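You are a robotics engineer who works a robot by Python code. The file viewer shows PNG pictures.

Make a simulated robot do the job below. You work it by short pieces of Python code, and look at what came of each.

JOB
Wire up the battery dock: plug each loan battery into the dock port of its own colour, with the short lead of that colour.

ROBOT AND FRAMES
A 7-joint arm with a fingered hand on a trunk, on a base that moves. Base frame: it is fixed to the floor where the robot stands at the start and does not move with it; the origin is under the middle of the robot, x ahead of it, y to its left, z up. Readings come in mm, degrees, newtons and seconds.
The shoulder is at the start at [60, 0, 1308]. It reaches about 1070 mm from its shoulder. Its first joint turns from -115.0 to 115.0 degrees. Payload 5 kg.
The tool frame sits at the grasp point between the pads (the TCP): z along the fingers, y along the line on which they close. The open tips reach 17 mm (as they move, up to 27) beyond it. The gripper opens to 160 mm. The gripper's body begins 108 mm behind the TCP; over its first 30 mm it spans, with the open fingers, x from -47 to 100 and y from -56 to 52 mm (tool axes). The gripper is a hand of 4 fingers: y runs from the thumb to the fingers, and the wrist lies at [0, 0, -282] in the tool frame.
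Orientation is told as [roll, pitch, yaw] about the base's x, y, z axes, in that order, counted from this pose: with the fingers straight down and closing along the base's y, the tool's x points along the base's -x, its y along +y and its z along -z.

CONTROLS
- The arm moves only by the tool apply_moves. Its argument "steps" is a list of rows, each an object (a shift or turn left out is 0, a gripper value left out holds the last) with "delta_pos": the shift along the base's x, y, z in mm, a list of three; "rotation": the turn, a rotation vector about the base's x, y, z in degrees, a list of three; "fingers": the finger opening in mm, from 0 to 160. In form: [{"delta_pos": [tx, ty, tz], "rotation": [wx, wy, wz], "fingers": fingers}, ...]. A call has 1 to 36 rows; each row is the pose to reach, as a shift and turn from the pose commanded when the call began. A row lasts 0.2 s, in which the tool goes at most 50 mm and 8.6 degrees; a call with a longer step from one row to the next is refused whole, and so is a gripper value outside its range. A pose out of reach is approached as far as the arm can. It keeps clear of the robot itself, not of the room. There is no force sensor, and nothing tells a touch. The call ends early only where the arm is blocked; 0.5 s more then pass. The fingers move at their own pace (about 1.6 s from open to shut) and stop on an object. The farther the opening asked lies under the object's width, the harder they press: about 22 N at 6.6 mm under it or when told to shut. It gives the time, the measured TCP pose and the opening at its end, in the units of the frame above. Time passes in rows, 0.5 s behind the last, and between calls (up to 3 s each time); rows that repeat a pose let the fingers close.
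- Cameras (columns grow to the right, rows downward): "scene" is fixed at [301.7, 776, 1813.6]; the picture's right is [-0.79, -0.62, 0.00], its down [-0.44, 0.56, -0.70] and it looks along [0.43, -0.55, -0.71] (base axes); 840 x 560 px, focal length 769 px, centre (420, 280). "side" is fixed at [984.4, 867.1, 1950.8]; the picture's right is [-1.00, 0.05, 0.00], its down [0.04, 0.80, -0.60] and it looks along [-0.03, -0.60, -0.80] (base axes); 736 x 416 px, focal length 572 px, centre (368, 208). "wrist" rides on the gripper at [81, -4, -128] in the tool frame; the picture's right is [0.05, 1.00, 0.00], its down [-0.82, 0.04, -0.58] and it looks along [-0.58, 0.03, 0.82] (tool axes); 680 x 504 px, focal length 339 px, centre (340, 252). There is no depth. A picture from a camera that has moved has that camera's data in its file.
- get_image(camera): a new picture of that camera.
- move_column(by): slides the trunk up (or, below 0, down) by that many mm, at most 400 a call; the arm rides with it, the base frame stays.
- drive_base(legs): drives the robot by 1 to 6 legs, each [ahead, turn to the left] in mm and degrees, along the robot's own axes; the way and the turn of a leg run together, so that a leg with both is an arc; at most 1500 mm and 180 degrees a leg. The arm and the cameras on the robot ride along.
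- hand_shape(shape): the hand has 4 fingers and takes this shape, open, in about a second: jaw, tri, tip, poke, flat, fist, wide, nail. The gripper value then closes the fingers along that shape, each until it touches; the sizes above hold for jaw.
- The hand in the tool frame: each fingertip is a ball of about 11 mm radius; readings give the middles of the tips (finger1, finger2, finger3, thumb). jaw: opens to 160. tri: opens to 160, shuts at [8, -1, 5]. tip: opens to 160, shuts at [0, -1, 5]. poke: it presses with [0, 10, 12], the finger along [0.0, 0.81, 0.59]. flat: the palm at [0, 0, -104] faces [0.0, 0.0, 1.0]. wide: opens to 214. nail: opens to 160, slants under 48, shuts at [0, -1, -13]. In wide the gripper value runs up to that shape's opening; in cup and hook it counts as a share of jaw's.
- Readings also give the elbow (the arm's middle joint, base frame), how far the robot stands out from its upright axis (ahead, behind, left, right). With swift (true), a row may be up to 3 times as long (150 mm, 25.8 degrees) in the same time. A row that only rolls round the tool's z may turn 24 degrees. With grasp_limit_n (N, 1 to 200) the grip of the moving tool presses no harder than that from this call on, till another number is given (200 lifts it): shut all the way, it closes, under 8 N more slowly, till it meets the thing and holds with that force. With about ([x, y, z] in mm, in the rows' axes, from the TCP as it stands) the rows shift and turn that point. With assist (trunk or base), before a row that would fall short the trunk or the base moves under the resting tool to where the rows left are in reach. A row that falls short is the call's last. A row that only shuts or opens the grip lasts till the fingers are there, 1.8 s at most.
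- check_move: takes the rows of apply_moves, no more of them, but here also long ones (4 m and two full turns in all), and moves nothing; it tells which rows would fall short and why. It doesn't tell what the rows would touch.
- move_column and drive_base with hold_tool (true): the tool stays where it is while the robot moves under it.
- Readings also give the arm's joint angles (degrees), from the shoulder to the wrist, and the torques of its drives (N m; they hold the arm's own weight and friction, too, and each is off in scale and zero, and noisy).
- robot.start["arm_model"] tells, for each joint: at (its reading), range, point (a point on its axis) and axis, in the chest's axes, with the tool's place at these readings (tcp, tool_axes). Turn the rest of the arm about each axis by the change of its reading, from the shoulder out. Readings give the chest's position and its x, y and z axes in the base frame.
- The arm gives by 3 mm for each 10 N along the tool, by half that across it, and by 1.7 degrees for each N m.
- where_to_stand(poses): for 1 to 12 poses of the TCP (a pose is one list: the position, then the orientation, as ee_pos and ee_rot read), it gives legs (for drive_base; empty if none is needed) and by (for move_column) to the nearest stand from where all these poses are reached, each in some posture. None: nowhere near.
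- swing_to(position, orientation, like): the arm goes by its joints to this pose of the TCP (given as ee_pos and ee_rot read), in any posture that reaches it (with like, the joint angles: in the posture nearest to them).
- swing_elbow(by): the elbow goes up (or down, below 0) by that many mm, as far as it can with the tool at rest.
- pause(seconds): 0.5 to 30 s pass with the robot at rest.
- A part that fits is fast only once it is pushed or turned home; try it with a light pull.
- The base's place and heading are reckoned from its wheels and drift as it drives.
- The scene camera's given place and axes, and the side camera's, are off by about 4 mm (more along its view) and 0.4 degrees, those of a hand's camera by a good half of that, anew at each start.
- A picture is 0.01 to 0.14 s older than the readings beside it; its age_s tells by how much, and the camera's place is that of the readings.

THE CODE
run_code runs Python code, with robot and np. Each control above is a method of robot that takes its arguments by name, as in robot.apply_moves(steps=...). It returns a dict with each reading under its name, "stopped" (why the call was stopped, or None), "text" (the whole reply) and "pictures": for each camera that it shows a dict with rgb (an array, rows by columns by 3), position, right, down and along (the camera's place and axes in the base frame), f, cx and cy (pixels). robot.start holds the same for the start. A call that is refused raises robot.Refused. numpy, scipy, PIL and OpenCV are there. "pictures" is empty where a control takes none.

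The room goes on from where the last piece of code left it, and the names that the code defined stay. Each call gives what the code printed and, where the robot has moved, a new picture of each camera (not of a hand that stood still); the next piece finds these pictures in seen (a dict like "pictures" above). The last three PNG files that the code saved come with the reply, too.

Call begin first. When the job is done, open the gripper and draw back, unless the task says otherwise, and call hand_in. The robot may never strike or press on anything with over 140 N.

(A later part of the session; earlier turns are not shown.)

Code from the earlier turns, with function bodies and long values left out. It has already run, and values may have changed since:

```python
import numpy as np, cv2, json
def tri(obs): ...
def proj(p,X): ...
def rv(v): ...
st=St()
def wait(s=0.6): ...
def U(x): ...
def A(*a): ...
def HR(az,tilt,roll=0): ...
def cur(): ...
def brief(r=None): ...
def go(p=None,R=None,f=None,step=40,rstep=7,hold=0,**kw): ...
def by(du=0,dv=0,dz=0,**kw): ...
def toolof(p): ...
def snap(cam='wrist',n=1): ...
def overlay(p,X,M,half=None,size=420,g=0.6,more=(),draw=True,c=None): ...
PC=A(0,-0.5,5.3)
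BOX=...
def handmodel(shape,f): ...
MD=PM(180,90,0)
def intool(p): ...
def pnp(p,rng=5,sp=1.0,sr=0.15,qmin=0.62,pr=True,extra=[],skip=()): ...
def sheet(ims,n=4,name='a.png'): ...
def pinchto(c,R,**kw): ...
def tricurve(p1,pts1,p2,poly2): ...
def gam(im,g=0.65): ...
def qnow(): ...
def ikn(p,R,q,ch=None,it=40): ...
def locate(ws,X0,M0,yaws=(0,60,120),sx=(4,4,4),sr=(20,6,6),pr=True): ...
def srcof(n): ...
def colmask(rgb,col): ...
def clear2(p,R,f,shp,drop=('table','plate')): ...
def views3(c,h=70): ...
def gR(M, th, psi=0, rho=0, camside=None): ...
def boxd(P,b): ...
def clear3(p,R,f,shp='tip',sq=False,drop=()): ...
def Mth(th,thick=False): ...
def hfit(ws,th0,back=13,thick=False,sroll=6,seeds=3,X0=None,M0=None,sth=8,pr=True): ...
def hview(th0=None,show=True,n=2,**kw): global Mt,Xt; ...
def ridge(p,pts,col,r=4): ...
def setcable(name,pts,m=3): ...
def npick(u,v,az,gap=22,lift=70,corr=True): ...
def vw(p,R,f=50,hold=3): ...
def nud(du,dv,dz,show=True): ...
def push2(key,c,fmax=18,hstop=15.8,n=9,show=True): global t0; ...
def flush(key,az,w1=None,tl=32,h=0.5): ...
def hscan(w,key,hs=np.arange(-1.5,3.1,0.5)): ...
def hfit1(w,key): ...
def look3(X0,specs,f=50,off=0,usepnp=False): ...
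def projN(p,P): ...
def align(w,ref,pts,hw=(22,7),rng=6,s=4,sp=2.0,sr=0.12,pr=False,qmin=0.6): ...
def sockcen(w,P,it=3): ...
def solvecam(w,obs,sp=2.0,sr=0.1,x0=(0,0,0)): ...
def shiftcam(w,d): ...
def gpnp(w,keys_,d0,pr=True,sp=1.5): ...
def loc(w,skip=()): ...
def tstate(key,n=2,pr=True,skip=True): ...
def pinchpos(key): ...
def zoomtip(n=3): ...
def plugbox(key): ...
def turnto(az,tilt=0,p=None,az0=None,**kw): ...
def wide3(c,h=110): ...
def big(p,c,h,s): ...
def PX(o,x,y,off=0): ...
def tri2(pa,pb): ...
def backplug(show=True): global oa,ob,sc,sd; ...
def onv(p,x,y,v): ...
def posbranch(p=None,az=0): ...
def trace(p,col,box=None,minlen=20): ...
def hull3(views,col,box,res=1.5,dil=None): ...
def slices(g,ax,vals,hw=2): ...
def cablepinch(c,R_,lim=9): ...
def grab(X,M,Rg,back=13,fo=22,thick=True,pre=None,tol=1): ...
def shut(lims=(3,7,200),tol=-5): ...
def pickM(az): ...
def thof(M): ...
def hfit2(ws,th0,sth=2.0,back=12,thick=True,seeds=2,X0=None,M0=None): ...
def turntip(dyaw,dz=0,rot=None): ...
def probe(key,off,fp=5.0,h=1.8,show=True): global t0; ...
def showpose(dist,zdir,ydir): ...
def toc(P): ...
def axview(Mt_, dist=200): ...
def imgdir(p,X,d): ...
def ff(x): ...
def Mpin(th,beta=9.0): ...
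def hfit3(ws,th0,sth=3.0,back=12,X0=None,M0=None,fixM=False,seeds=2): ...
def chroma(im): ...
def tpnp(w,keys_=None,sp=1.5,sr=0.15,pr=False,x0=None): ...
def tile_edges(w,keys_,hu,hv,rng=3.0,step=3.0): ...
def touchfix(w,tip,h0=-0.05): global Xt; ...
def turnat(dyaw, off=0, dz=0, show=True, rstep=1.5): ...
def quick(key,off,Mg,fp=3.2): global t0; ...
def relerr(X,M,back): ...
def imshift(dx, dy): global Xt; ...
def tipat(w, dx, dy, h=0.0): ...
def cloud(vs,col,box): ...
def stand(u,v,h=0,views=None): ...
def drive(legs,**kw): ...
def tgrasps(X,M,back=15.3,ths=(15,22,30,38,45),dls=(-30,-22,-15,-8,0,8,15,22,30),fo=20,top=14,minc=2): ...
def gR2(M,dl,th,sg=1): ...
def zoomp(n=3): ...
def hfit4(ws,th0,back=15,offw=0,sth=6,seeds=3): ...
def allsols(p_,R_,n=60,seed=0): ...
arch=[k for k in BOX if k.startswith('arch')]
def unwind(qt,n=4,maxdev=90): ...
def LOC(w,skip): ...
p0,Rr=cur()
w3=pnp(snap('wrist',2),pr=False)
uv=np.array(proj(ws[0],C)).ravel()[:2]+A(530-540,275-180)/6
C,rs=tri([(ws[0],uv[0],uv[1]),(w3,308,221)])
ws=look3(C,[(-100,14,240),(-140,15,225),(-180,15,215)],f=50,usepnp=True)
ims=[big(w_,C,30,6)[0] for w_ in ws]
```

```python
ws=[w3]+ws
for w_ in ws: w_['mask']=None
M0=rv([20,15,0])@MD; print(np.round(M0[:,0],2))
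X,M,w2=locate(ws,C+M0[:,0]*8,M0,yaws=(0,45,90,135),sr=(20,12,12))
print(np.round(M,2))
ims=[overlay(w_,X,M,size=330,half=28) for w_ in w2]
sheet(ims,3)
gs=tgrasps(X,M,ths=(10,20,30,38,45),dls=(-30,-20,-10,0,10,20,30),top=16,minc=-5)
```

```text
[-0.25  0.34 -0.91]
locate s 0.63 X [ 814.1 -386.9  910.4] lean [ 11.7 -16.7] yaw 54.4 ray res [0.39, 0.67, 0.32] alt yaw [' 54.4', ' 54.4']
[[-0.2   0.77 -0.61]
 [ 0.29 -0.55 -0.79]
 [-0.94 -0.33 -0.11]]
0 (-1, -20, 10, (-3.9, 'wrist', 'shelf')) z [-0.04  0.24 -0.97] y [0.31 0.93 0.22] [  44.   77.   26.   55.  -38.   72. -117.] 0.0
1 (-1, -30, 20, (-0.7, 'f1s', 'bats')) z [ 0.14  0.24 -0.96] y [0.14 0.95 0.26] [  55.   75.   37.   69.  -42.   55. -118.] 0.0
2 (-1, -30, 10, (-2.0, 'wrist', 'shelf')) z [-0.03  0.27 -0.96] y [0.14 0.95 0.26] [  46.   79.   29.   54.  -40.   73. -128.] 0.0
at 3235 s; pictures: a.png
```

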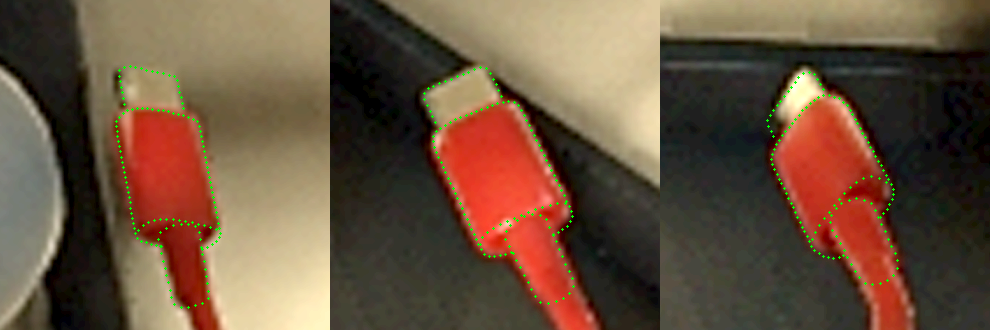

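```python
NT=Mpin(0,8.0)[:,2]
def gsearch(X,M,azs,tls,lns,back=15.3,fo=18,thr=(8,40),minc=1.5,top=10,sq=True):
    a=M[:,0]; cg=X-a*back; out=[]
    for az in azs:
        for tl in tls:
            for ln in lns:
                R_=HR(az,tl)@rv([ln,0,0]); n=R_@NT
                at=R_.T@a; th=np.degrees(np.arctan2(at[0],at[2]))
                if not thr[0]<=th<=thr[1]: continue
                sd=np.degrees(np.arcsin(n@a)); rl=np.degrees(np.arctan((n@M[:,1])/(n@M[:,2])))
                cost=np.hypot(rl,1.3*sd)
                out.append((cost,az,tl,ln,th,sd,rl,R_))
    out.sort(key=lambda r:r[0]); res=[]
    for r in out:
        R_=r[7]; p_=cg-R_@PC; c=clear3(p_,R_,fo)
        if c[0]<minc: continue
        c2=clear3(p_,R_,3,sq=sq)
        if c2[0]<minc-1: continue
        q,e=ikn(p_,R_,qnow()); print(len(res),'az %d tl %d ln %d th %.0f side %.0f roll %.0f'%r[1:7],c,c2,np.round(q),round(e,2)); res.append(R_)
        if len(res)>=top: break
    return res
Rs=gsearch(X,M,range(-50,11,5),range(-10,45,5),range(-24,25,4))
Rs2=gsearch(X,M,range(-230,-169,5),range(5,60,5),range(-24,25,4),top=4)
```

```text
0 az -15 tl -5 ln -20 th 11 side -1 roll 22 (2.7, 'th', 'bats') (3.5, 'th', 'bats') [  49.   81.   32.   52.  -39.   76. -125.] 0.0
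1 az -15 tl -5 ln -16 th 11 side -5 roll 21 (3.8, 'th', 'bats') (4.0, 'wrist', 'shelf') [  47.   79.   30.   55.  -38.   72. -121.] 0.0
2 az -15 tl -5 ln -24 th 11 side 3 roll 23 (1.6, 'th', 'bats') (2.4, 'th', 'bats') [  50.   84.   35.   48.  -39.   79. -129.] 0.0
3 az -20 tl -5 ln -4 th 12 side -15 roll 14 (2.9, 'th', 'bats') (3.9, 'th', 'bats') [  40.   73.   20.   61.  -38.   64. -106.] 0.0
4 az -15 tl 0 ln -8 th 16 side -13 roll 20 (1.9, 'th', 'bats') (2.7, 'th', 'bats') [  46.   72.   27.   67.  -39.   57. -110.] 0.0
5 az -30 tl -10 ln 4 th 9 side -20 roll 3 (2.9, 'th', 'holder') (3.9, 'wrist', 'shelf') [  31.   76.   11.   53.  -37.   74. -100.] 0.0
6 az -10 tl -5 ln -24 th 10 side 1 roll 28 (4.5, 'wrist', 'shelf') (4.5, 'wrist', 'shelf') [  48.   85.   34.   44.  -41.   84. -135.] 0.0
7 az -10 tl 0 ln -20 th 14 side -3 roll 28 (5.8, 'th', 'bats') (5.6, 'f1s', 'bats') [  52.   80.   36.   57.  -40.   69. -127.] 0.0
8 az -10 tl 0 ln -16 th 14 side -7 roll 27 (6.3, 'th', 'bats') (5.6, 'f1s', 'bats') [  50.   77.   33.   61.  -40.   65. -123.] 0.0
9 az -20 tl -5 ln 0 th 12 side -19 roll 13 (5.7, 'th', 'holder') (6.7, 'th', 'bats') [  36.   72.   17.   62.  -38.   62. -103.] 0.0
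0 az -185 tl 50 ln 0 th 36 side 9 roll 25 (3.9, 'wrist', 'shelf') (0.9, 'f3s', 'bats') [ 15.  96.  -7.  20. -43. 126.  29.] 0.48
1 az -180 tl 50 ln 4 th 37 side 7 roll 28 (3.5, 'wrist', 'shelf') (0.7, 'f3s', 'holder') [ 15.  96.  -7.  20. -43. 126.  26.] 0.48
2 az -190 tl 50 ln -8 th 37 side 14 roll 25 (8.7, 'f2nail', 'holder') (1.1, 'f3s', 'bats') [ 14.  97. -10.  20. -44. 126.  32.] 0.46
3 az -185 tl 50 ln -4 th 37 side 12 roll 27 (9.3, 'f2nail', 'holder') (4.7, 'f3s', 'bats') [ 14.  96. -10.  20. -44. 126.  29.] 0.46
at 3235 s; pictures: none, as the robot has not moved
```

```python
print(srcof('cablepinch'))
g=hull3(ws+[snap('scene',2)],'red',(770,850,-420,-360,935,1000),res=1.5,dil=[1,1,1,3])
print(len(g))
for z in range(936,1000,8):
    k=(g[:,2]>=z)&(g[:,2]<z+4)
    if k.any(): print(z+2,np.round(g[k].mean(0),1),np.round(g[k].std(0),1))
ims=[gam(np.asarray(w_['rgb']),0.7) for w_ in ws[:2]]; sheet(ims,2)
```

```text
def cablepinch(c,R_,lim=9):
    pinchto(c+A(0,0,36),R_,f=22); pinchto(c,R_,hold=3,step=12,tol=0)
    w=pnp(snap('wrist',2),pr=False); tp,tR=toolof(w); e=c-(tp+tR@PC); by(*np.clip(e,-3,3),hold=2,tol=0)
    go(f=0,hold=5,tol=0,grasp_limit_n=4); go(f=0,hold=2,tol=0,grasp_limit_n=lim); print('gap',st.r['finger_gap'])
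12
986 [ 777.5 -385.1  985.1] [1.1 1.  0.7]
at 3235 s; pictures: a.png
```

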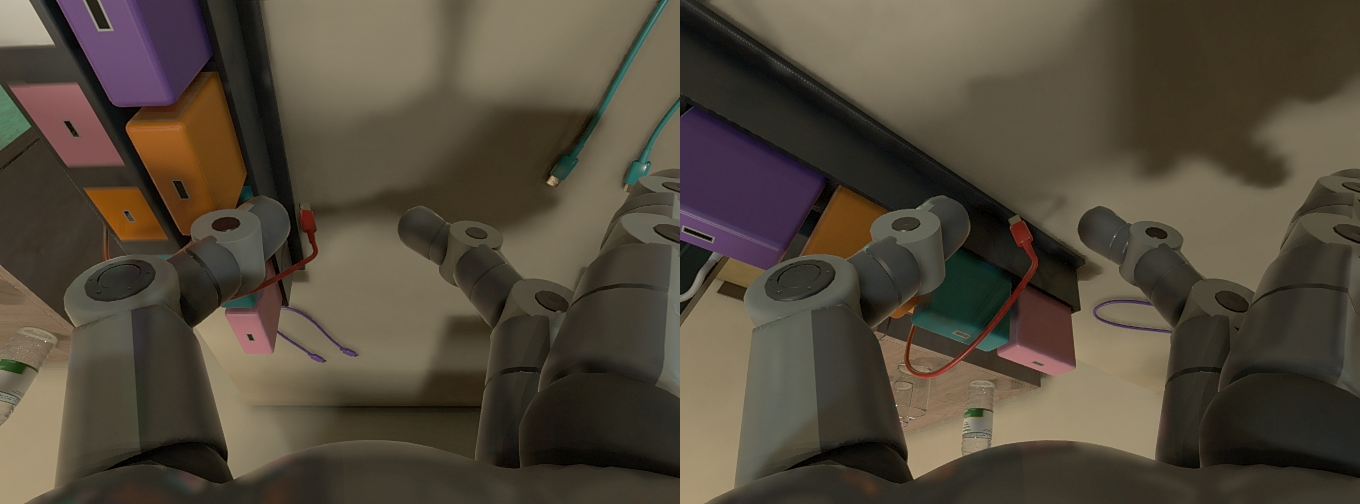

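```python
cr=tricurve(ws[1],[(352,256),(350,272),(335,297),(315,322),(295,347),(270,368),(245,376),(230,360)],ws[2],[(346,238),(354,256),(352,280),(345,310),(339,345),(333,375),(326,394),(322,385),(326,368)])
```

```text
(352, 256) [ 820.1 -394.4  937.4] 0.08
(350, 272) [ 818.  -394.5  948.6] 0.07
(335, 297) [ 807.6 -392.   962.8] 0.08
(315, 322) [ 792.9 -389.5  974.5] 0.04
(295, 347) [ 778.2 -387.1  986.1] 0.01
(270, 368) [ 758.4 -384.   994. ] 0.05
(245, 376) [ 732.  -382.   992.1] 0.36
(230, 360) [ 710.1 -379.2  976. ] 0.06
at 3235 s; pictures: none, as the robot has not moved
```

```python
go(A(850,-380,1045),HR(-180,5)); 
c=A(745,-383,993.5); Rc=HR(-180,0)
print(clear3(c-Rc@PC,Rc,22),clear3(c-Rc@PC,Rc,0,sq=True))
cablepinch(c,Rc)
by(-22,17,0,step=6,hold=2,tol=0); go(f=24,hold=5,tol=0); by(0,0,50,step=15); go(f=50); wait(3)
C=A(808,-378,940)
ws=look3(C,[(-180,12,225),(-140,15,235),(-105,14,250)],f=50,usepnp=True)
ims=[big(w_,C,36,5)[0] for w_ in ws]
sheet(ims,3)
```

```text
(9.5, 'f2nail', 'bats') (6.5, 'f1s', 'bats')
gap 0.1
at 3257 s; pictures: scene, wrist, side, a.png
```

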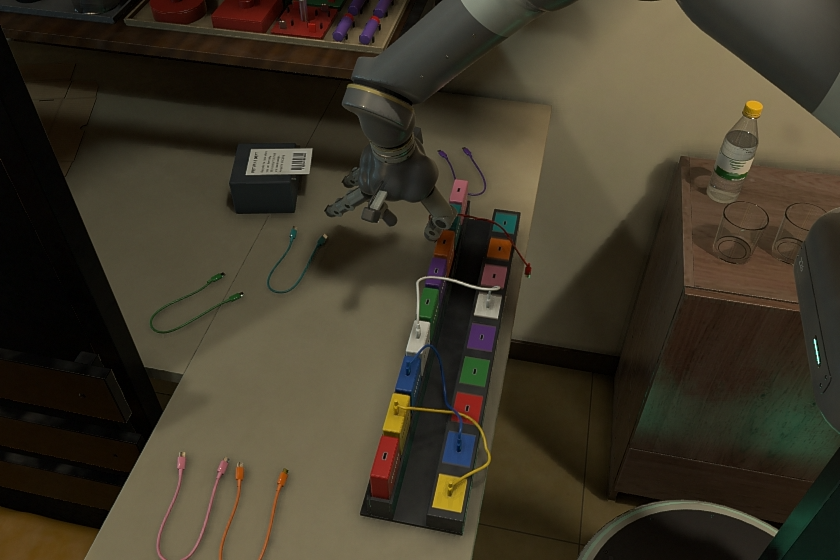

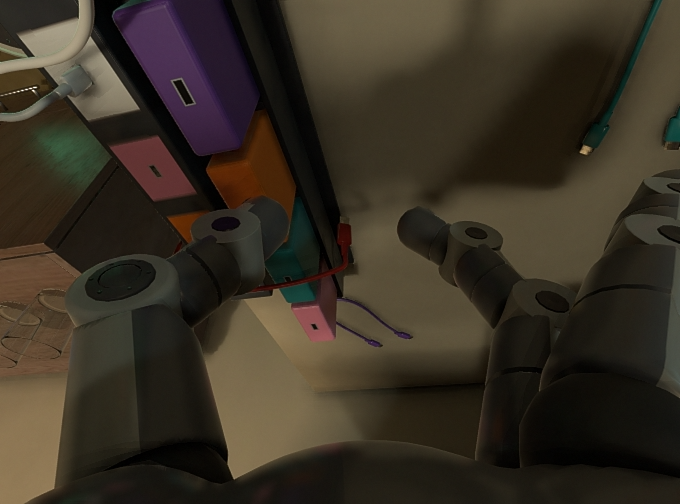

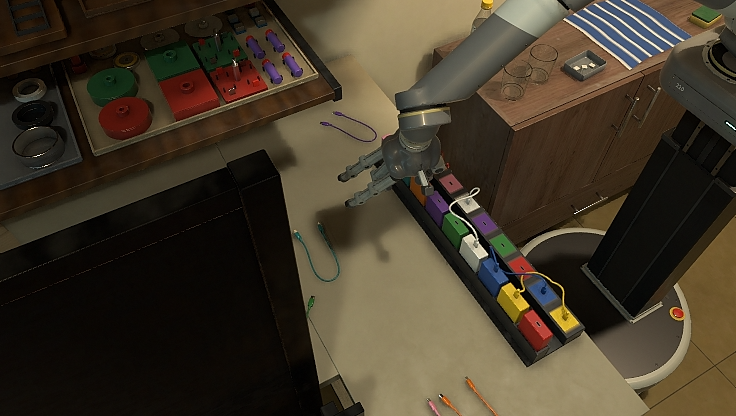

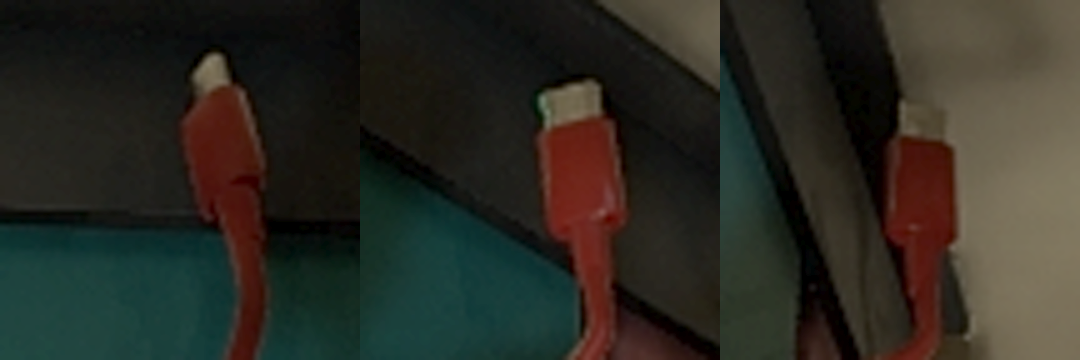

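```python
def px(w_,C,x,y,h,s): # pixel from a big() crop
    uv=np.round(np.array(proj(w_,C)).ravel()[:2]); return (w_,uv[0]-h+x/s,uv[1]-h+y/s)
C2,rs=tri([px(ws[0],C,222,150,36,5),px(ws[1],C,582-360,175,36,5),px(ws[2],C,920-720,190,36,5)]); print(C2,rs)
X,M,w2=locate(ws,C2-A(0,0,8),MD,yaws=(30,60,90),sr=(20,10,10))
ims=[overlay(w_,X,M,size=330,half=28) for w_ in w2]
sheet(ims,3)
Rs=gsearch(X,M,range(-50,11,5),range(-10,45,5),range(-24,25,4),top=8)
Rs2=gsearch(X,M,range(-230,-169,5),range(5,45,5),range(-24,25,4),top=4)
```

```text
[ 810.17 -383.64  936.48] [0.15, 0.14, 0.2]
locate s 0.65 X [ 810.6 -382.3  929.2] lean [-2.9 -9.8] yaw 63.1 ray res [0.24, 0.14, 0.12] alt yaw [' 63.1', ' 63.1']
0 az -15 tl 10 ln 24 th 12 side -42 roll 5 (1.9, 'th', 'bats') (1.5, 'f1s', 'bats') [ 17.  61.  -1.  87. -58.  35. -56.] 0.0
0 az -215 tl 35 ln -20 th 35 side 20 roll -2 (4.1, 'f2nail', 'holder') (2.3, 'f3s', 'bats') [ 19. 102. -14.   3. -46. 137.  45.] 0.26
1 az -210 tl 35 ln -20 th 36 side 20 roll 4 (4.2, 'f2nail', 'holder') (0.7, 'f3s', 'bats') [ 18. 102. -16.   3. -47. 136.  41.] 0.24
2 az -215 tl 30 ln -20 th 30 side 20 roll -2 (3.4, 'f2nail', 'holder') (1.7, 'f1s', 'bats') [ 19. 101. -17.   3. -43. 133.  49.] 0.18
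3 az -210 tl 30 ln -20 th 31 side 21 roll 3 (3.4, 'f2nail', 'holder') (0.6, 'f3s', 'bats') [ 19. 101. -18.   3. -43. 132.  45.] 0.15
at 3257 s; pictures: a.png
```

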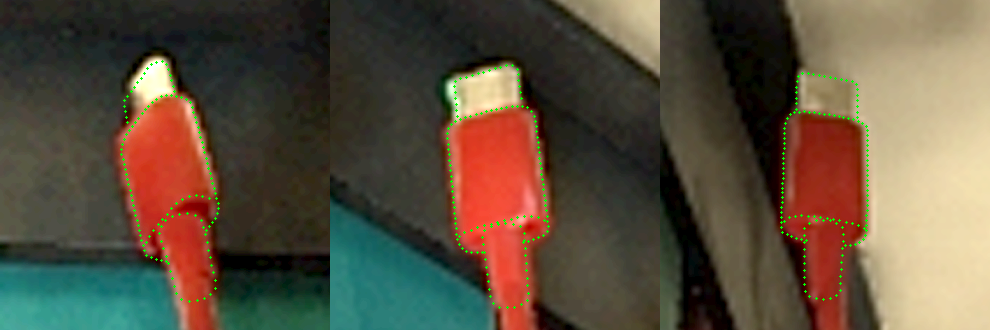

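```python
Rs=gsearch(X,M,range(-200,-150,4),range(5,40,5),range(-24,25,4),top=6)
print('relaxed'); Rs2=gsearch(X,M,range(-210,-150,4),range(5,40,5),range(-24,25,4),top=6,sq=False)
print('front'); Rs3=gsearch(X,M,range(-40,30,4),range(-10,30,4),range(-24,25,4),top=6,sq=False,thr=(0,30))
P_,nm=handmodel('tip',3); nm=np.array(nm); print(np.round(P_[nm=='f3'],0)); print(np.round(P_[nm=='f3s'],0)); print(BOX['bats'],BOX['holder'],BOX['shelf'],np.round(P_[nm=='wrist'],0))
```

```text
0 az -172 tl 35 ln 4 th 39 side -0 roll 28 (3.0, 'thnail', 'holder') (3.6, 'thnail', 'holder') [ 20. 101. -12.   3. -47. 133.  12.] 0.17
1 az -172 tl 30 ln 4 th 34 side -1 roll 29 (3.7, 'thnail', 'holder') (2.9, 'f3s', 'bats') [ 20.  93. -10.  18. -40. 117.  21.] 0.09
2 az -168 tl 35 ln 8 th 39 side -3 roll 29 (2.9, 'thnail', 'holder') (3.3, 'thnail', 'holder') [ 20. 101. -11.   3. -48. 133.   9.] 0.19
3 az -172 tl 25 ln 4 th 29 side -1 roll 30 (4.6, 'thnail', 'holder') (2.3, 'f3s', 'bats') [ 21.  96. -19.  12. -30. 118.  18.] 0.01
4 az -200 tl 35 ln -20 th 38 side 20 roll 14 (4.8, 'f2nail', 'holder') (0.7, 'f3s', 'bats') [ 16. 103. -20.   3. -47. 133.  35.] 0.19
5 az -176 tl 35 ln -4 th 39 side 6 roll 29 (2.8, 'thnail', 'holder') (3.5, 'f3s', 'bats') [ 16.  94. -14.  18. -42. 118.  25.] 0.13
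relaxed
0 az -202 tl 10 ln 0 th 9 side 2 roll 4 (2.0, 'f2', 'bats') (3.9, 'f2', 'bats') [ 19.  72. -16.  58.  -4.  73.  57.] 0.0
1 az -198 tl 10 ln 0 th 10 side 2 roll 8 (4.2, 'f3', 'bats') (4.2, 'f3', 'bats') [ 19.  72. -15.  58.  -5.  72.  54.] 0.0
2 az -202 tl 15 ln -4 th 14 side 6 roll 4 (2.5, 'f2nail', 'holder') (4.9, 'f2nail', 'holder') [ 18.  78. -19.  48. -10.  84.  56.] 0.0
3 az -202 tl 10 ln -4 th 9 side 6 roll 4 (3.2, 'f2', 'bats') (5.1, 'f2', 'bats') [ 17.  73. -17.  58.  -6.  72.  60.] 0.0
4 az -198 tl 20 ln -4 th 20 side 6 roll 8 (2.6, 'f2nail', 'holder') (3.6, 'wrist', 'shelf') [ 19.  84. -20.  35. -16.  98.  49.] 0.0
5 az -198 tl 15 ln -4 th 15 side 6 roll 8 (3.6, 'f2nail', 'holder') (5.3, 'f3snail', 'bats') [ 17.  77. -18.  49. -11.  83.  54.] 0.0
front
0 az -8 tl 2 ln -16 th 0 side -2 roll 19 (1.8, 'th', 'bats') (2.4, 'th', 'bats') [  54.   75.   38.   67.  -44.   63. -121.] 0.0
1 az -8 tl 2 ln -12 th 0 side -6 roll 19 (3.2, 'th', 'bats') (3.9, 'th', 'bats') [  52.   72.   35.   70.  -44.   59. -117.] 0.0
2 az -8 tl 2 ln -8 th 0 side -10 roll 19 (1.9, 'f1', 'bats') (1.9, 'f1', 'bats') [  50.   70.   32.   72.  -45.   56. -112.] 0.0
3 az -12 tl 2 ln -4 th 1 side -14 roll 15 (2.0, 'th', 'bats') (2.9, 'th', 'bats') [  46.   67.   28.   75.  -45.   52. -104.] 0.0
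4 az -12 tl 2 ln 0 th 1 side -18 roll 15 (3.3, 'th', 'bats') (4.3, 'th', 'bats') [ 43.  66.  25.  76. -46.  50. -99.] 0.0
5 az -16 tl 2 ln 4 th 2 side -22 roll 11 (1.6, 'th', 'bats') (2.9, 'th', 'bats') [ 39.  64.  20.  77. -46.  49. -91.] 0.0
[[ -30.  124.  -15.   10.]
 [ -30.  119.  -24.   11.]
 [ -30.  113.  -33.   11.]
 [ -30.  107.  -42.   11.]
 [ -30.  107.  -42.   12.]
 [ -30.   99.  -51.   12.]
 [ -30.   91.  -60.   12.]
 [ -30.   83.  -68.   13.]
 [ -30.   75.  -77.   13.]
 [ -30.   75.  -77.   13.]
 [ -30.   66.  -84.   13.]
 [ -30.   57.  -91.   13.]
 [ -30.   48.  -98.   13.]
 [ -30.   39. -105.   13.]
 [ -30.   30. -112.   14.]]
[[ -30.   95.    4.   10.]
 [ -30.   92.   -6.   11.]
 [ -30.   89.  -15.   11.]
 [ -30.   86.  -25.   11.]
 [ -30.   86.  -25.   12.]
 [ -30.   81.  -36.   12.]
 [ -30.   76.  -46.   12.]
 [ -30.   71.  -56.   13.]
 [ -30.   66.  -67.   13.]
 [ -30.   66.  -67.   13.]
 [ -30.   59.  -76.   13.]
 [ -30.   52.  -85.   13.]
 [ -30.   44.  -94.   13.]
 [ -30.   37. -103.   13.]
 [ -30.   30. -112.   14.]]
(760.5, 783.5, -476, 113, 870, 978) (753, 791, -481, 118, 870, 935) (886, 2500, -895, -462, 1146, 2000) [[   0.    0. -275.   62.]]
at 3257 s; pictures: none, as the robot has not moved
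```

```python
go(A(850,-370,1040),HR(-150,10)); turnto(-198,15,p=(850,-370,1030))
for f_ in (6,2,1,0.3):
    go(f=f_,hold=6,grasp_limit_n=200); print(f_,st.r['finger_gap'],np.round(snap('wrist',1)['tips'][[0,2]],0).tolist())
go(f=18,hold=4)
```

```text
every row is in reach
6 5.7 [[30.0, 124.0, -14.0], [-30.0, 124.0, -14.0]]
2 0.0 [[30.0, 96.0, 3.0], [-30.0, 95.0, 4.0]]
1 0.0 [[30.0, 94.0, 5.0], [-30.0, 95.0, 5.0]]
0.3 0.0 [[30.0, 94.0, 5.0], [-30.0, 95.0, 5.0]]
at 3271 s; pictures: scene, wrist, side
```

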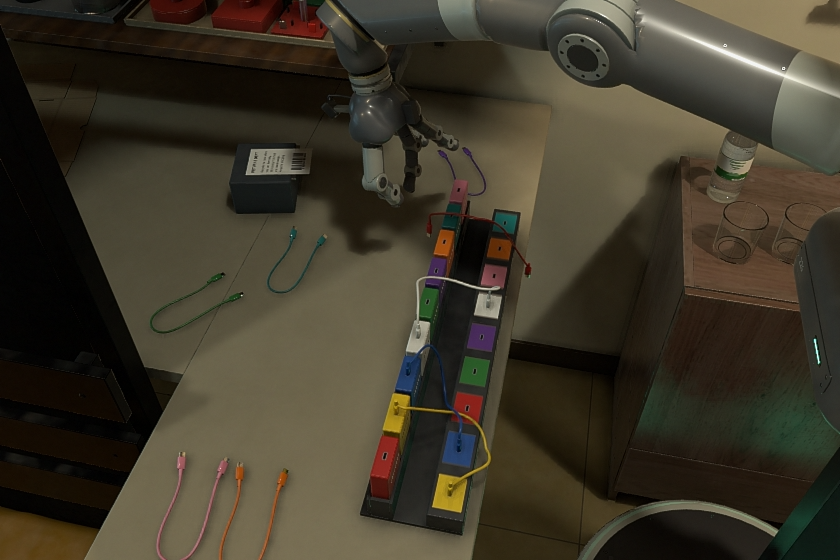

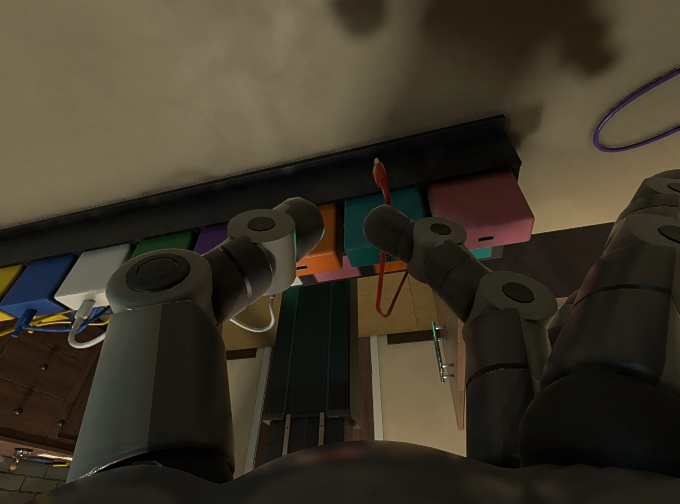

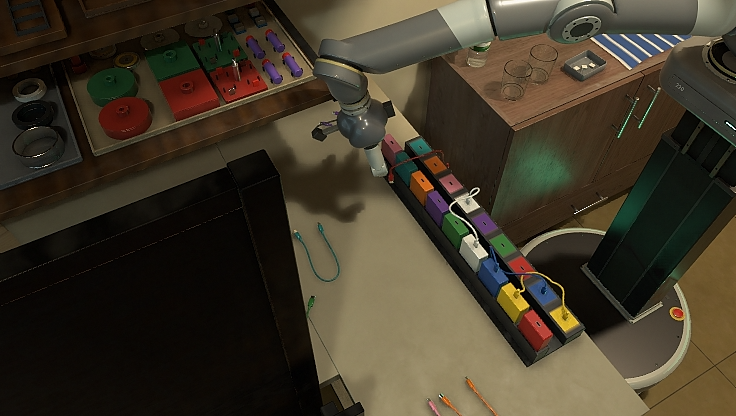

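```python
ims=[]
Rg=HR(-197,16)@rv([-4,0,0]); cg=X-M[:,0]*15.0
print(clear3(cg-Rg@PC,Rg,16),clear3(cg-Rg@PC,Rg,4))
pinchto(cg+A(22,2,40),Rg,f=16,tol=1); pinchto(cg+A(12,1,12),Rg,tol=1,step=15,hold=2)
w=pnp(snap('wrist',2),pr=True); tp,tR=toolof(w); off=tp-cur()[0]; print('off',off)
pinchto(cg-off,Rg,tol=-1,step=6,hold=3)
e,w,Xn=relerr(X-off,M,15.0)
if np.linalg.norm(e)>0.8: by(*e,hold=2,tol=-1); e,w,Xn=relerr(X-off,M,15.0)
ims.append(overlay(w,Xn,M,size=360,half=45))
sheet(ims,2)
```

```text
(4.0, 'f2nail', 'holder') (5.5, 'f2nail', 'holder')
pnp [ 4.88 -0.09 -0.66  0.06 -0.06 -0.02] n 2 good 2 med 0.02
off [ 2.98 -0.99  0.06]
rel err [-0.3 -0.6 -0.3]
at 3274 s; pictures: scene, wrist, side, a.png
```

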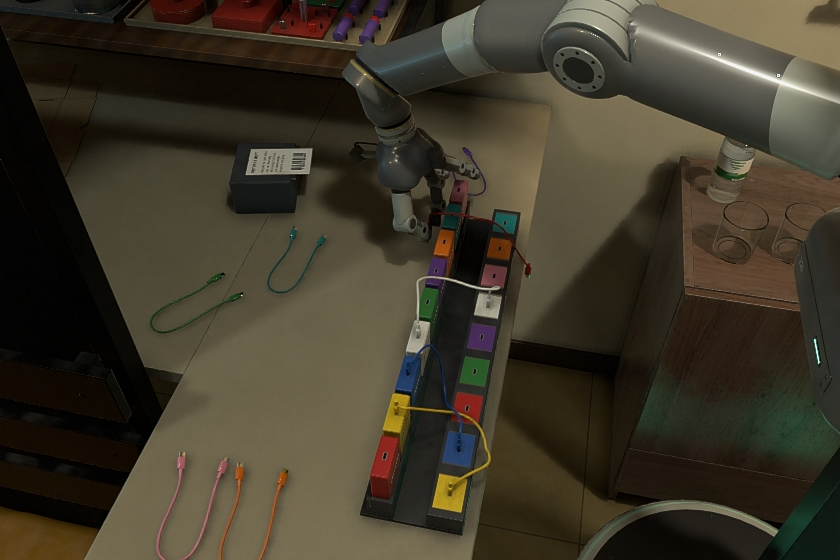

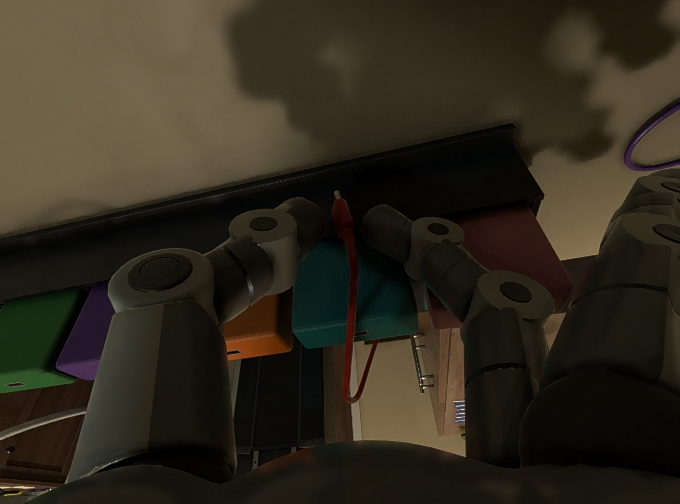

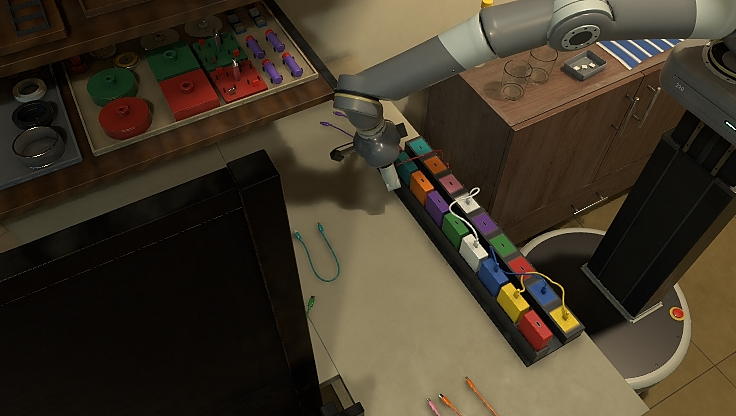

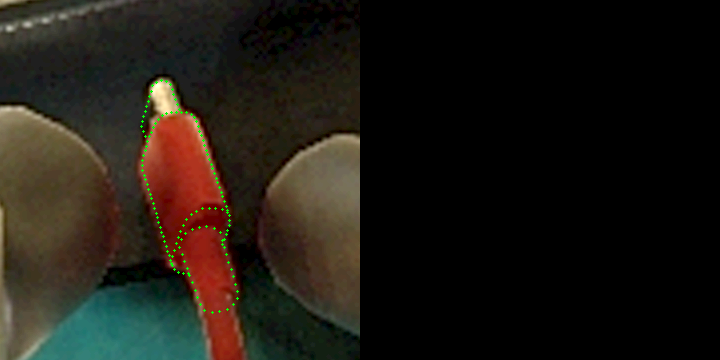

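```python
r=Xn-w['position']; r/=np.linalg.norm(r)
by(*(e+0.7*r),hold=2,tol=-2)
ims=[]; zoomp()
go(f=3.6,hold=8,tol=-2); print(st.r['finger_gap'],np.round(snap('wrist',1)['tips'],0).tolist()); zoomp()
by(14,4,14,step=6,tol=-2); by(6,3,14,step=8,tol=-2,hold=1); zoomp()
print(clear3(*cur(),3,sq=True))
if clear3(*cur(),3,sq=True)[0]>2:
    shut((8,200)); w=zoomp(5)
sheet(ims,4)
```

```text
Traceback (most recent call last):
  File "code461", line 4, in <module>
    go(f=3.6,hold=8,tol=-2); print(st.r['finger_gap'],np.round(snap('wrist',1)['tips'],0).tolist()); zoomp()
    ~~^^^^^^^^^^^^^^^^^^^^^
RuntimeError: would touch (-10.4, 'f3s', 'bats') at row 0 [ 807. -385.  948.]
at 3275 s; pictures: scene, wrist, side
```

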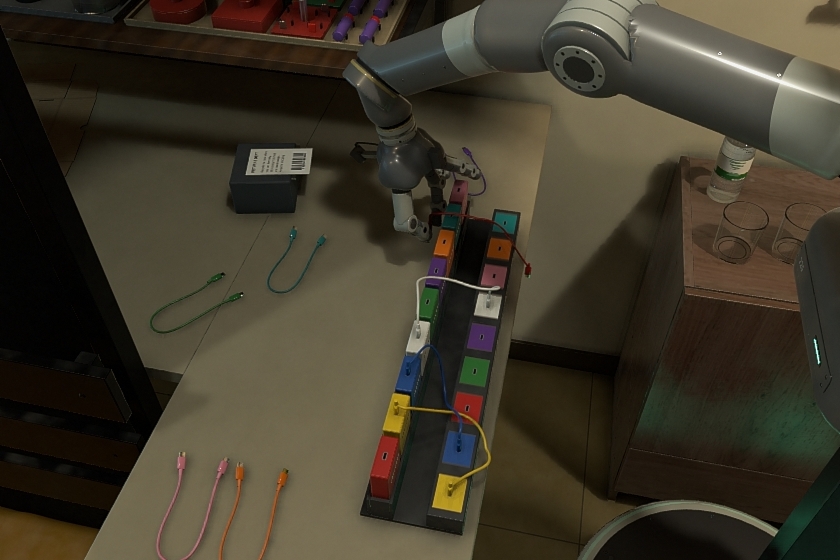

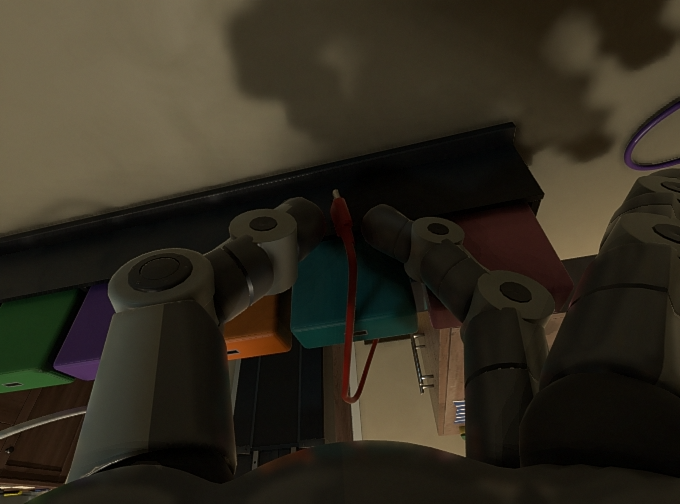

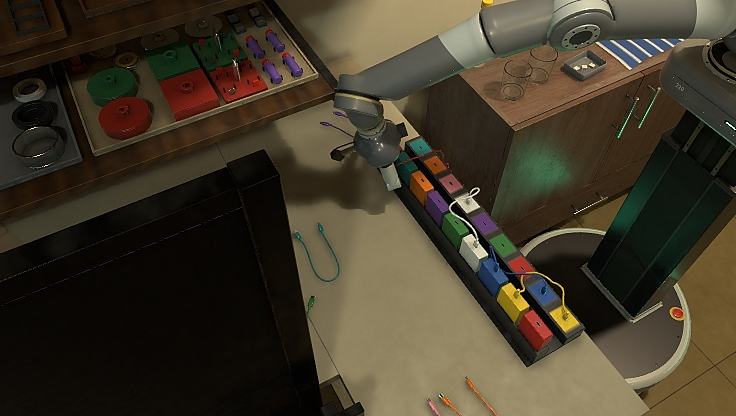

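```python
ims=[]
go(f=7.5,hold=4,tol=-15,grasp_limit_n=6); print(st.r['finger_gap'],np.round(snap('wrist',1)['tips'],0).tolist()); zoomp()
go(f=4,hold=5,tol=-15); tp_=snap('wrist',1)['tips']; print(st.r['finger_gap'],np.round(tp_,0).tolist()); zoomp()
by(14,4,14,step=6,tol=-15); by(8,3,16,step=8,tol=-15,hold=1); zoomp()
print(clear3(*cur(),3,sq=True))
if clear3(*cur(),3,sq=True)[0]>2:
    shut((8,200)); w=zoomp(5)
sheet(ims,4)
```

```text
7.2 [[30.0, 108.0, -3.0], [0.0, 10.0, 5.0], [-30.0, 116.0, -8.0], [0.0, -16.0, 4.0]]
5.0 [[30.0, 95.0, 4.0], [-0.0, 10.0, 5.0], [-30.0, 117.0, -8.0], [0.0, -15.0, 4.0]]
(0.5, 'f3s', 'bats')
at 3282 s; pictures: scene, wrist, side, a.png
```

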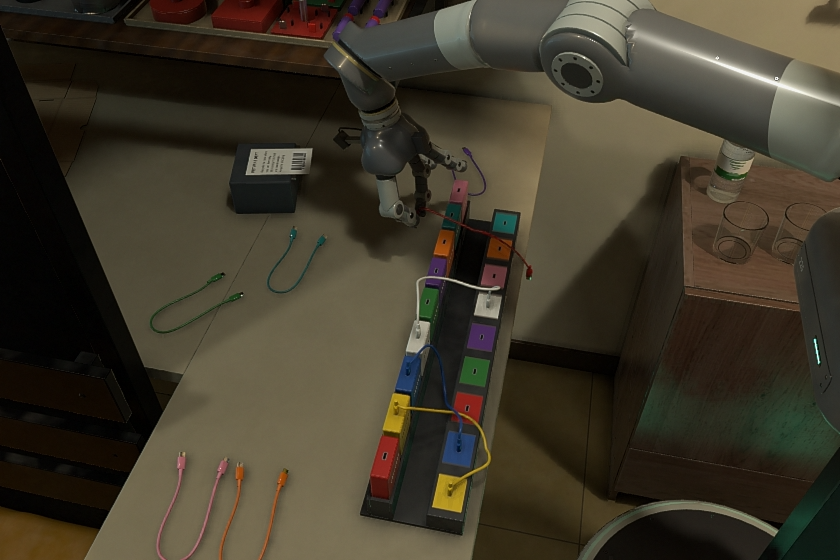

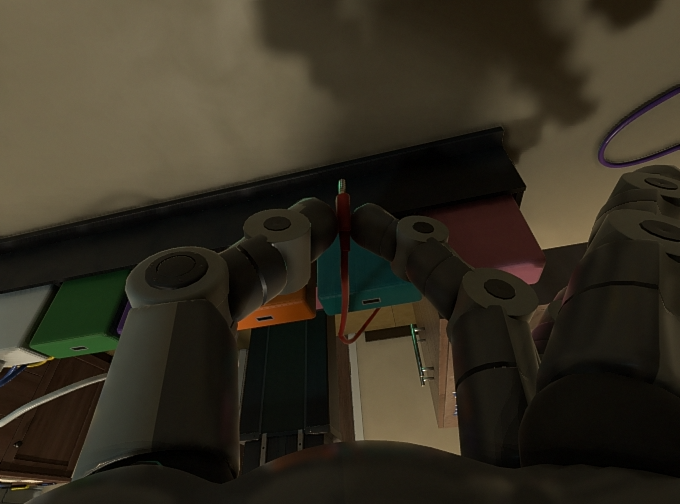

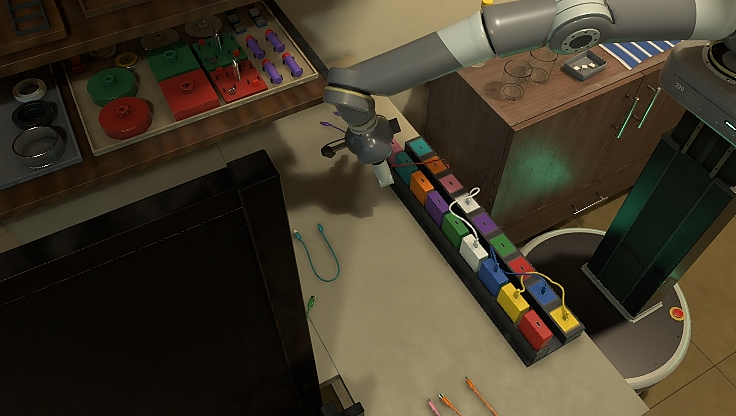

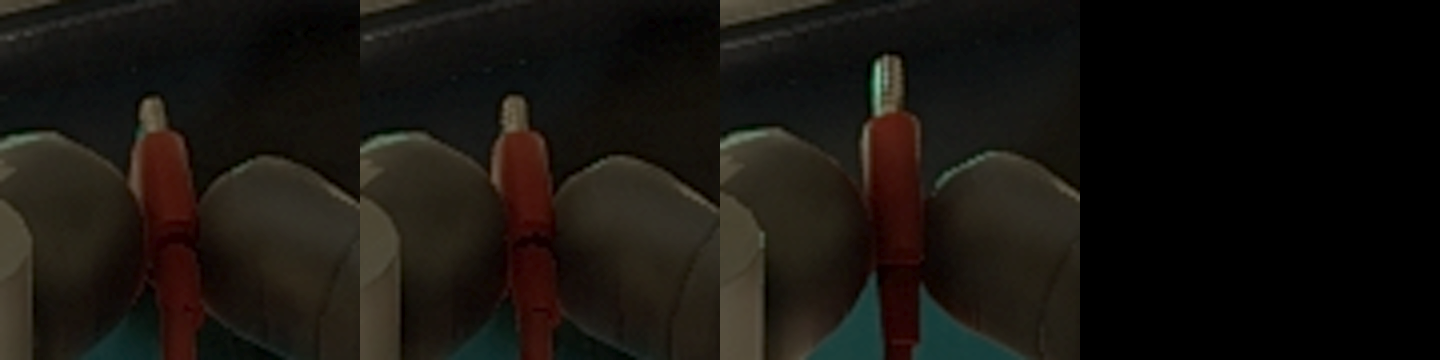

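```python
w=snap('wrist',4); print(np.round(w['tips'],1),st.r['finger_gap']); brief()
Xt,Mt=hfit4([w],42,back=15,offw=0,sth=15)
ims=[overlay(intool(w),Xt,Mt,size=400,half=45)]
sheet(ims,1)
```

```text
[[ 29.4 118.2  -9.4]
 [ -0.3  11.9   6.5]
 [-29.6 117.8  -8.7]
 [ -0.3 -15.4   4.4]] 2.3
t 3281.7 at [ 830.4 -378.   978.4] err [ 1.  -0.   0.2] rerr [ 0.1 -0.1  0.1] gap 2.3 q [ 17  78 -18  43 -15  90  51] elb [ 590. -208. 1402.] 
  0.599 th 56.8 side -5.5 roll -8.5 pinch in plug [-15.6  -0.   -0.1] tip [18.7 -2.9 17.7]
  0.598 th 56.6 side -5.5 roll -7.8 pinch in plug [-15.6  -0.2  -0.1] tip [18.6 -2.8 17.9]
  0.598 th 56.7 side -5.6 roll -7.8 pinch in plug [-15.6  -0.4   0. ] tip [18.5 -2.9 18. ]
at 3282 s; pictures: a.png
```

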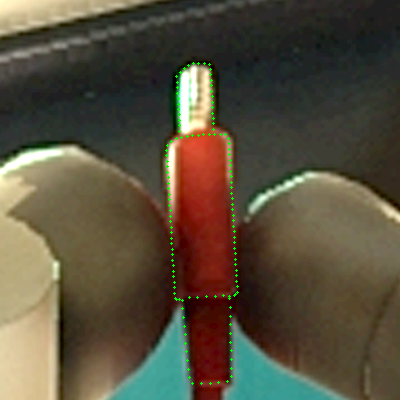

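```python
ims=[]
for c,R_ in ((A(832,-376,960),HR(-186,12)),(A(831,-376,945),HR(-178,10)),(A(830,-376,933),HR(-176,9))):
    print(clear3(c-R_@PC,R_,3,sq=True))
    pinchto(c,R_,step=8,hold=2,tol=0); w=zoomp(3)
Xt,Mt=hfit4([w],35,back=15.5,offw=0,sth=15)
ims.append(overlay(intool(w),Xt,Mt,size=360,half=45))
sheet(ims,4)
```

```text
(-0.9, 'f3s', 'bats')
(10.6, 'f3snail', 'holder')
(6.3, 'f3s', 'holder')
  0.498 th 38.6 side -3.3 roll -5.9 pinch in plug [-15.8  -2.3   0.4] tip [12.3 -1.7 24.6]
  0.498 th 38.6 side -3.2 roll -5.9 pinch in plug [-15.6  -2.    0.3] tip [12.4 -1.8 24.3]
  0.498 th 38.7 side -3.2 roll -5.9 pinch in plug [-15.7  -2.1   0.3] tip [12.3 -1.7 24.4]
at 3286 s; pictures: scene, wrist, side, a.png
```

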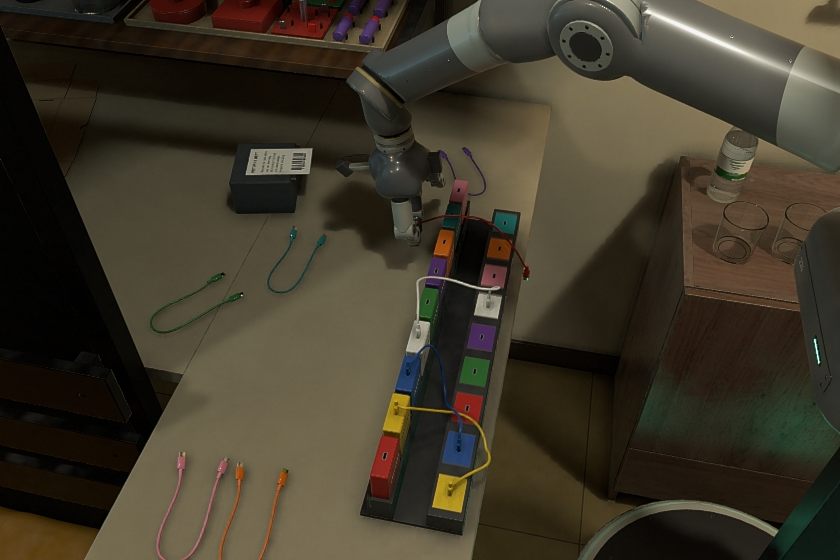

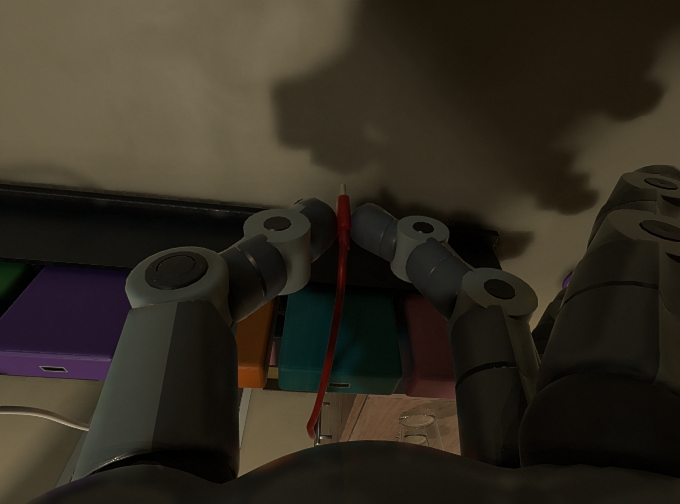

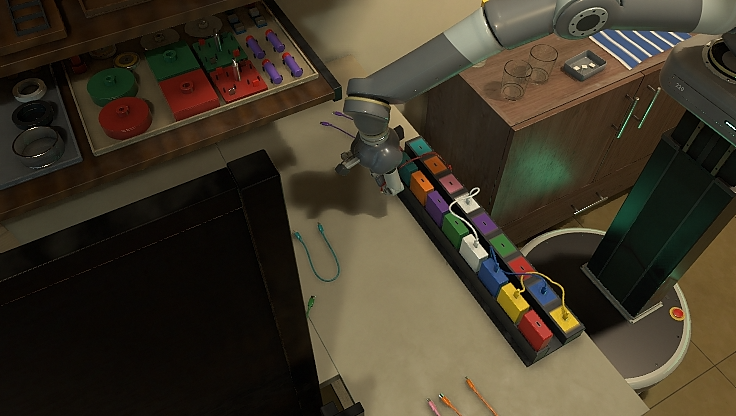

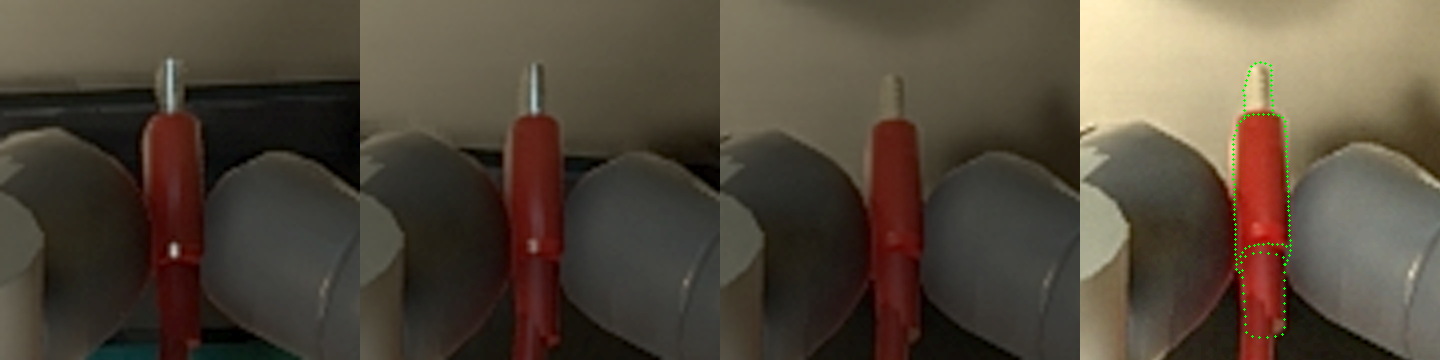

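```python
ims=[]
c,R_=A(830,-376,927),HR(-170,0)
print(clear3(c-R_@PC,R_,3,sq=True))
pinchto(c,R_,step=8,hold=3,tol=0); w=zoomp(3)
shut((8,200),tol=0); w=zoomp(5)
Xt,Mt=hfit4([w],24,back=15.5,offw=0,sth=8)
ims.append(overlay(intool(w),Xt,Mt,size=360,half=45))
sheet(ims,4)
```

```text
(14.9, 'f3s', 'holder')
gap 1.8 gap 1.8 
  0.429 th 20.4 side -5.1 roll -4.0 pinch in plug [-15.1  -1.1   0.5] tip [ 6.9 -2.4 26.2]
  0.429 th 20.3 side -5.0 roll -4.1 pinch in plug [-14.9  -0.8   0.4] tip [ 7.1 -2.4 25.9]
  0.428 th 20.4 side -5.1 roll -3.9 pinch in plug [-15.2  -1.2   0.5] tip [ 6.9 -2.4 26.2]
at 3290 s; pictures: scene, wrist, side, a.png
```

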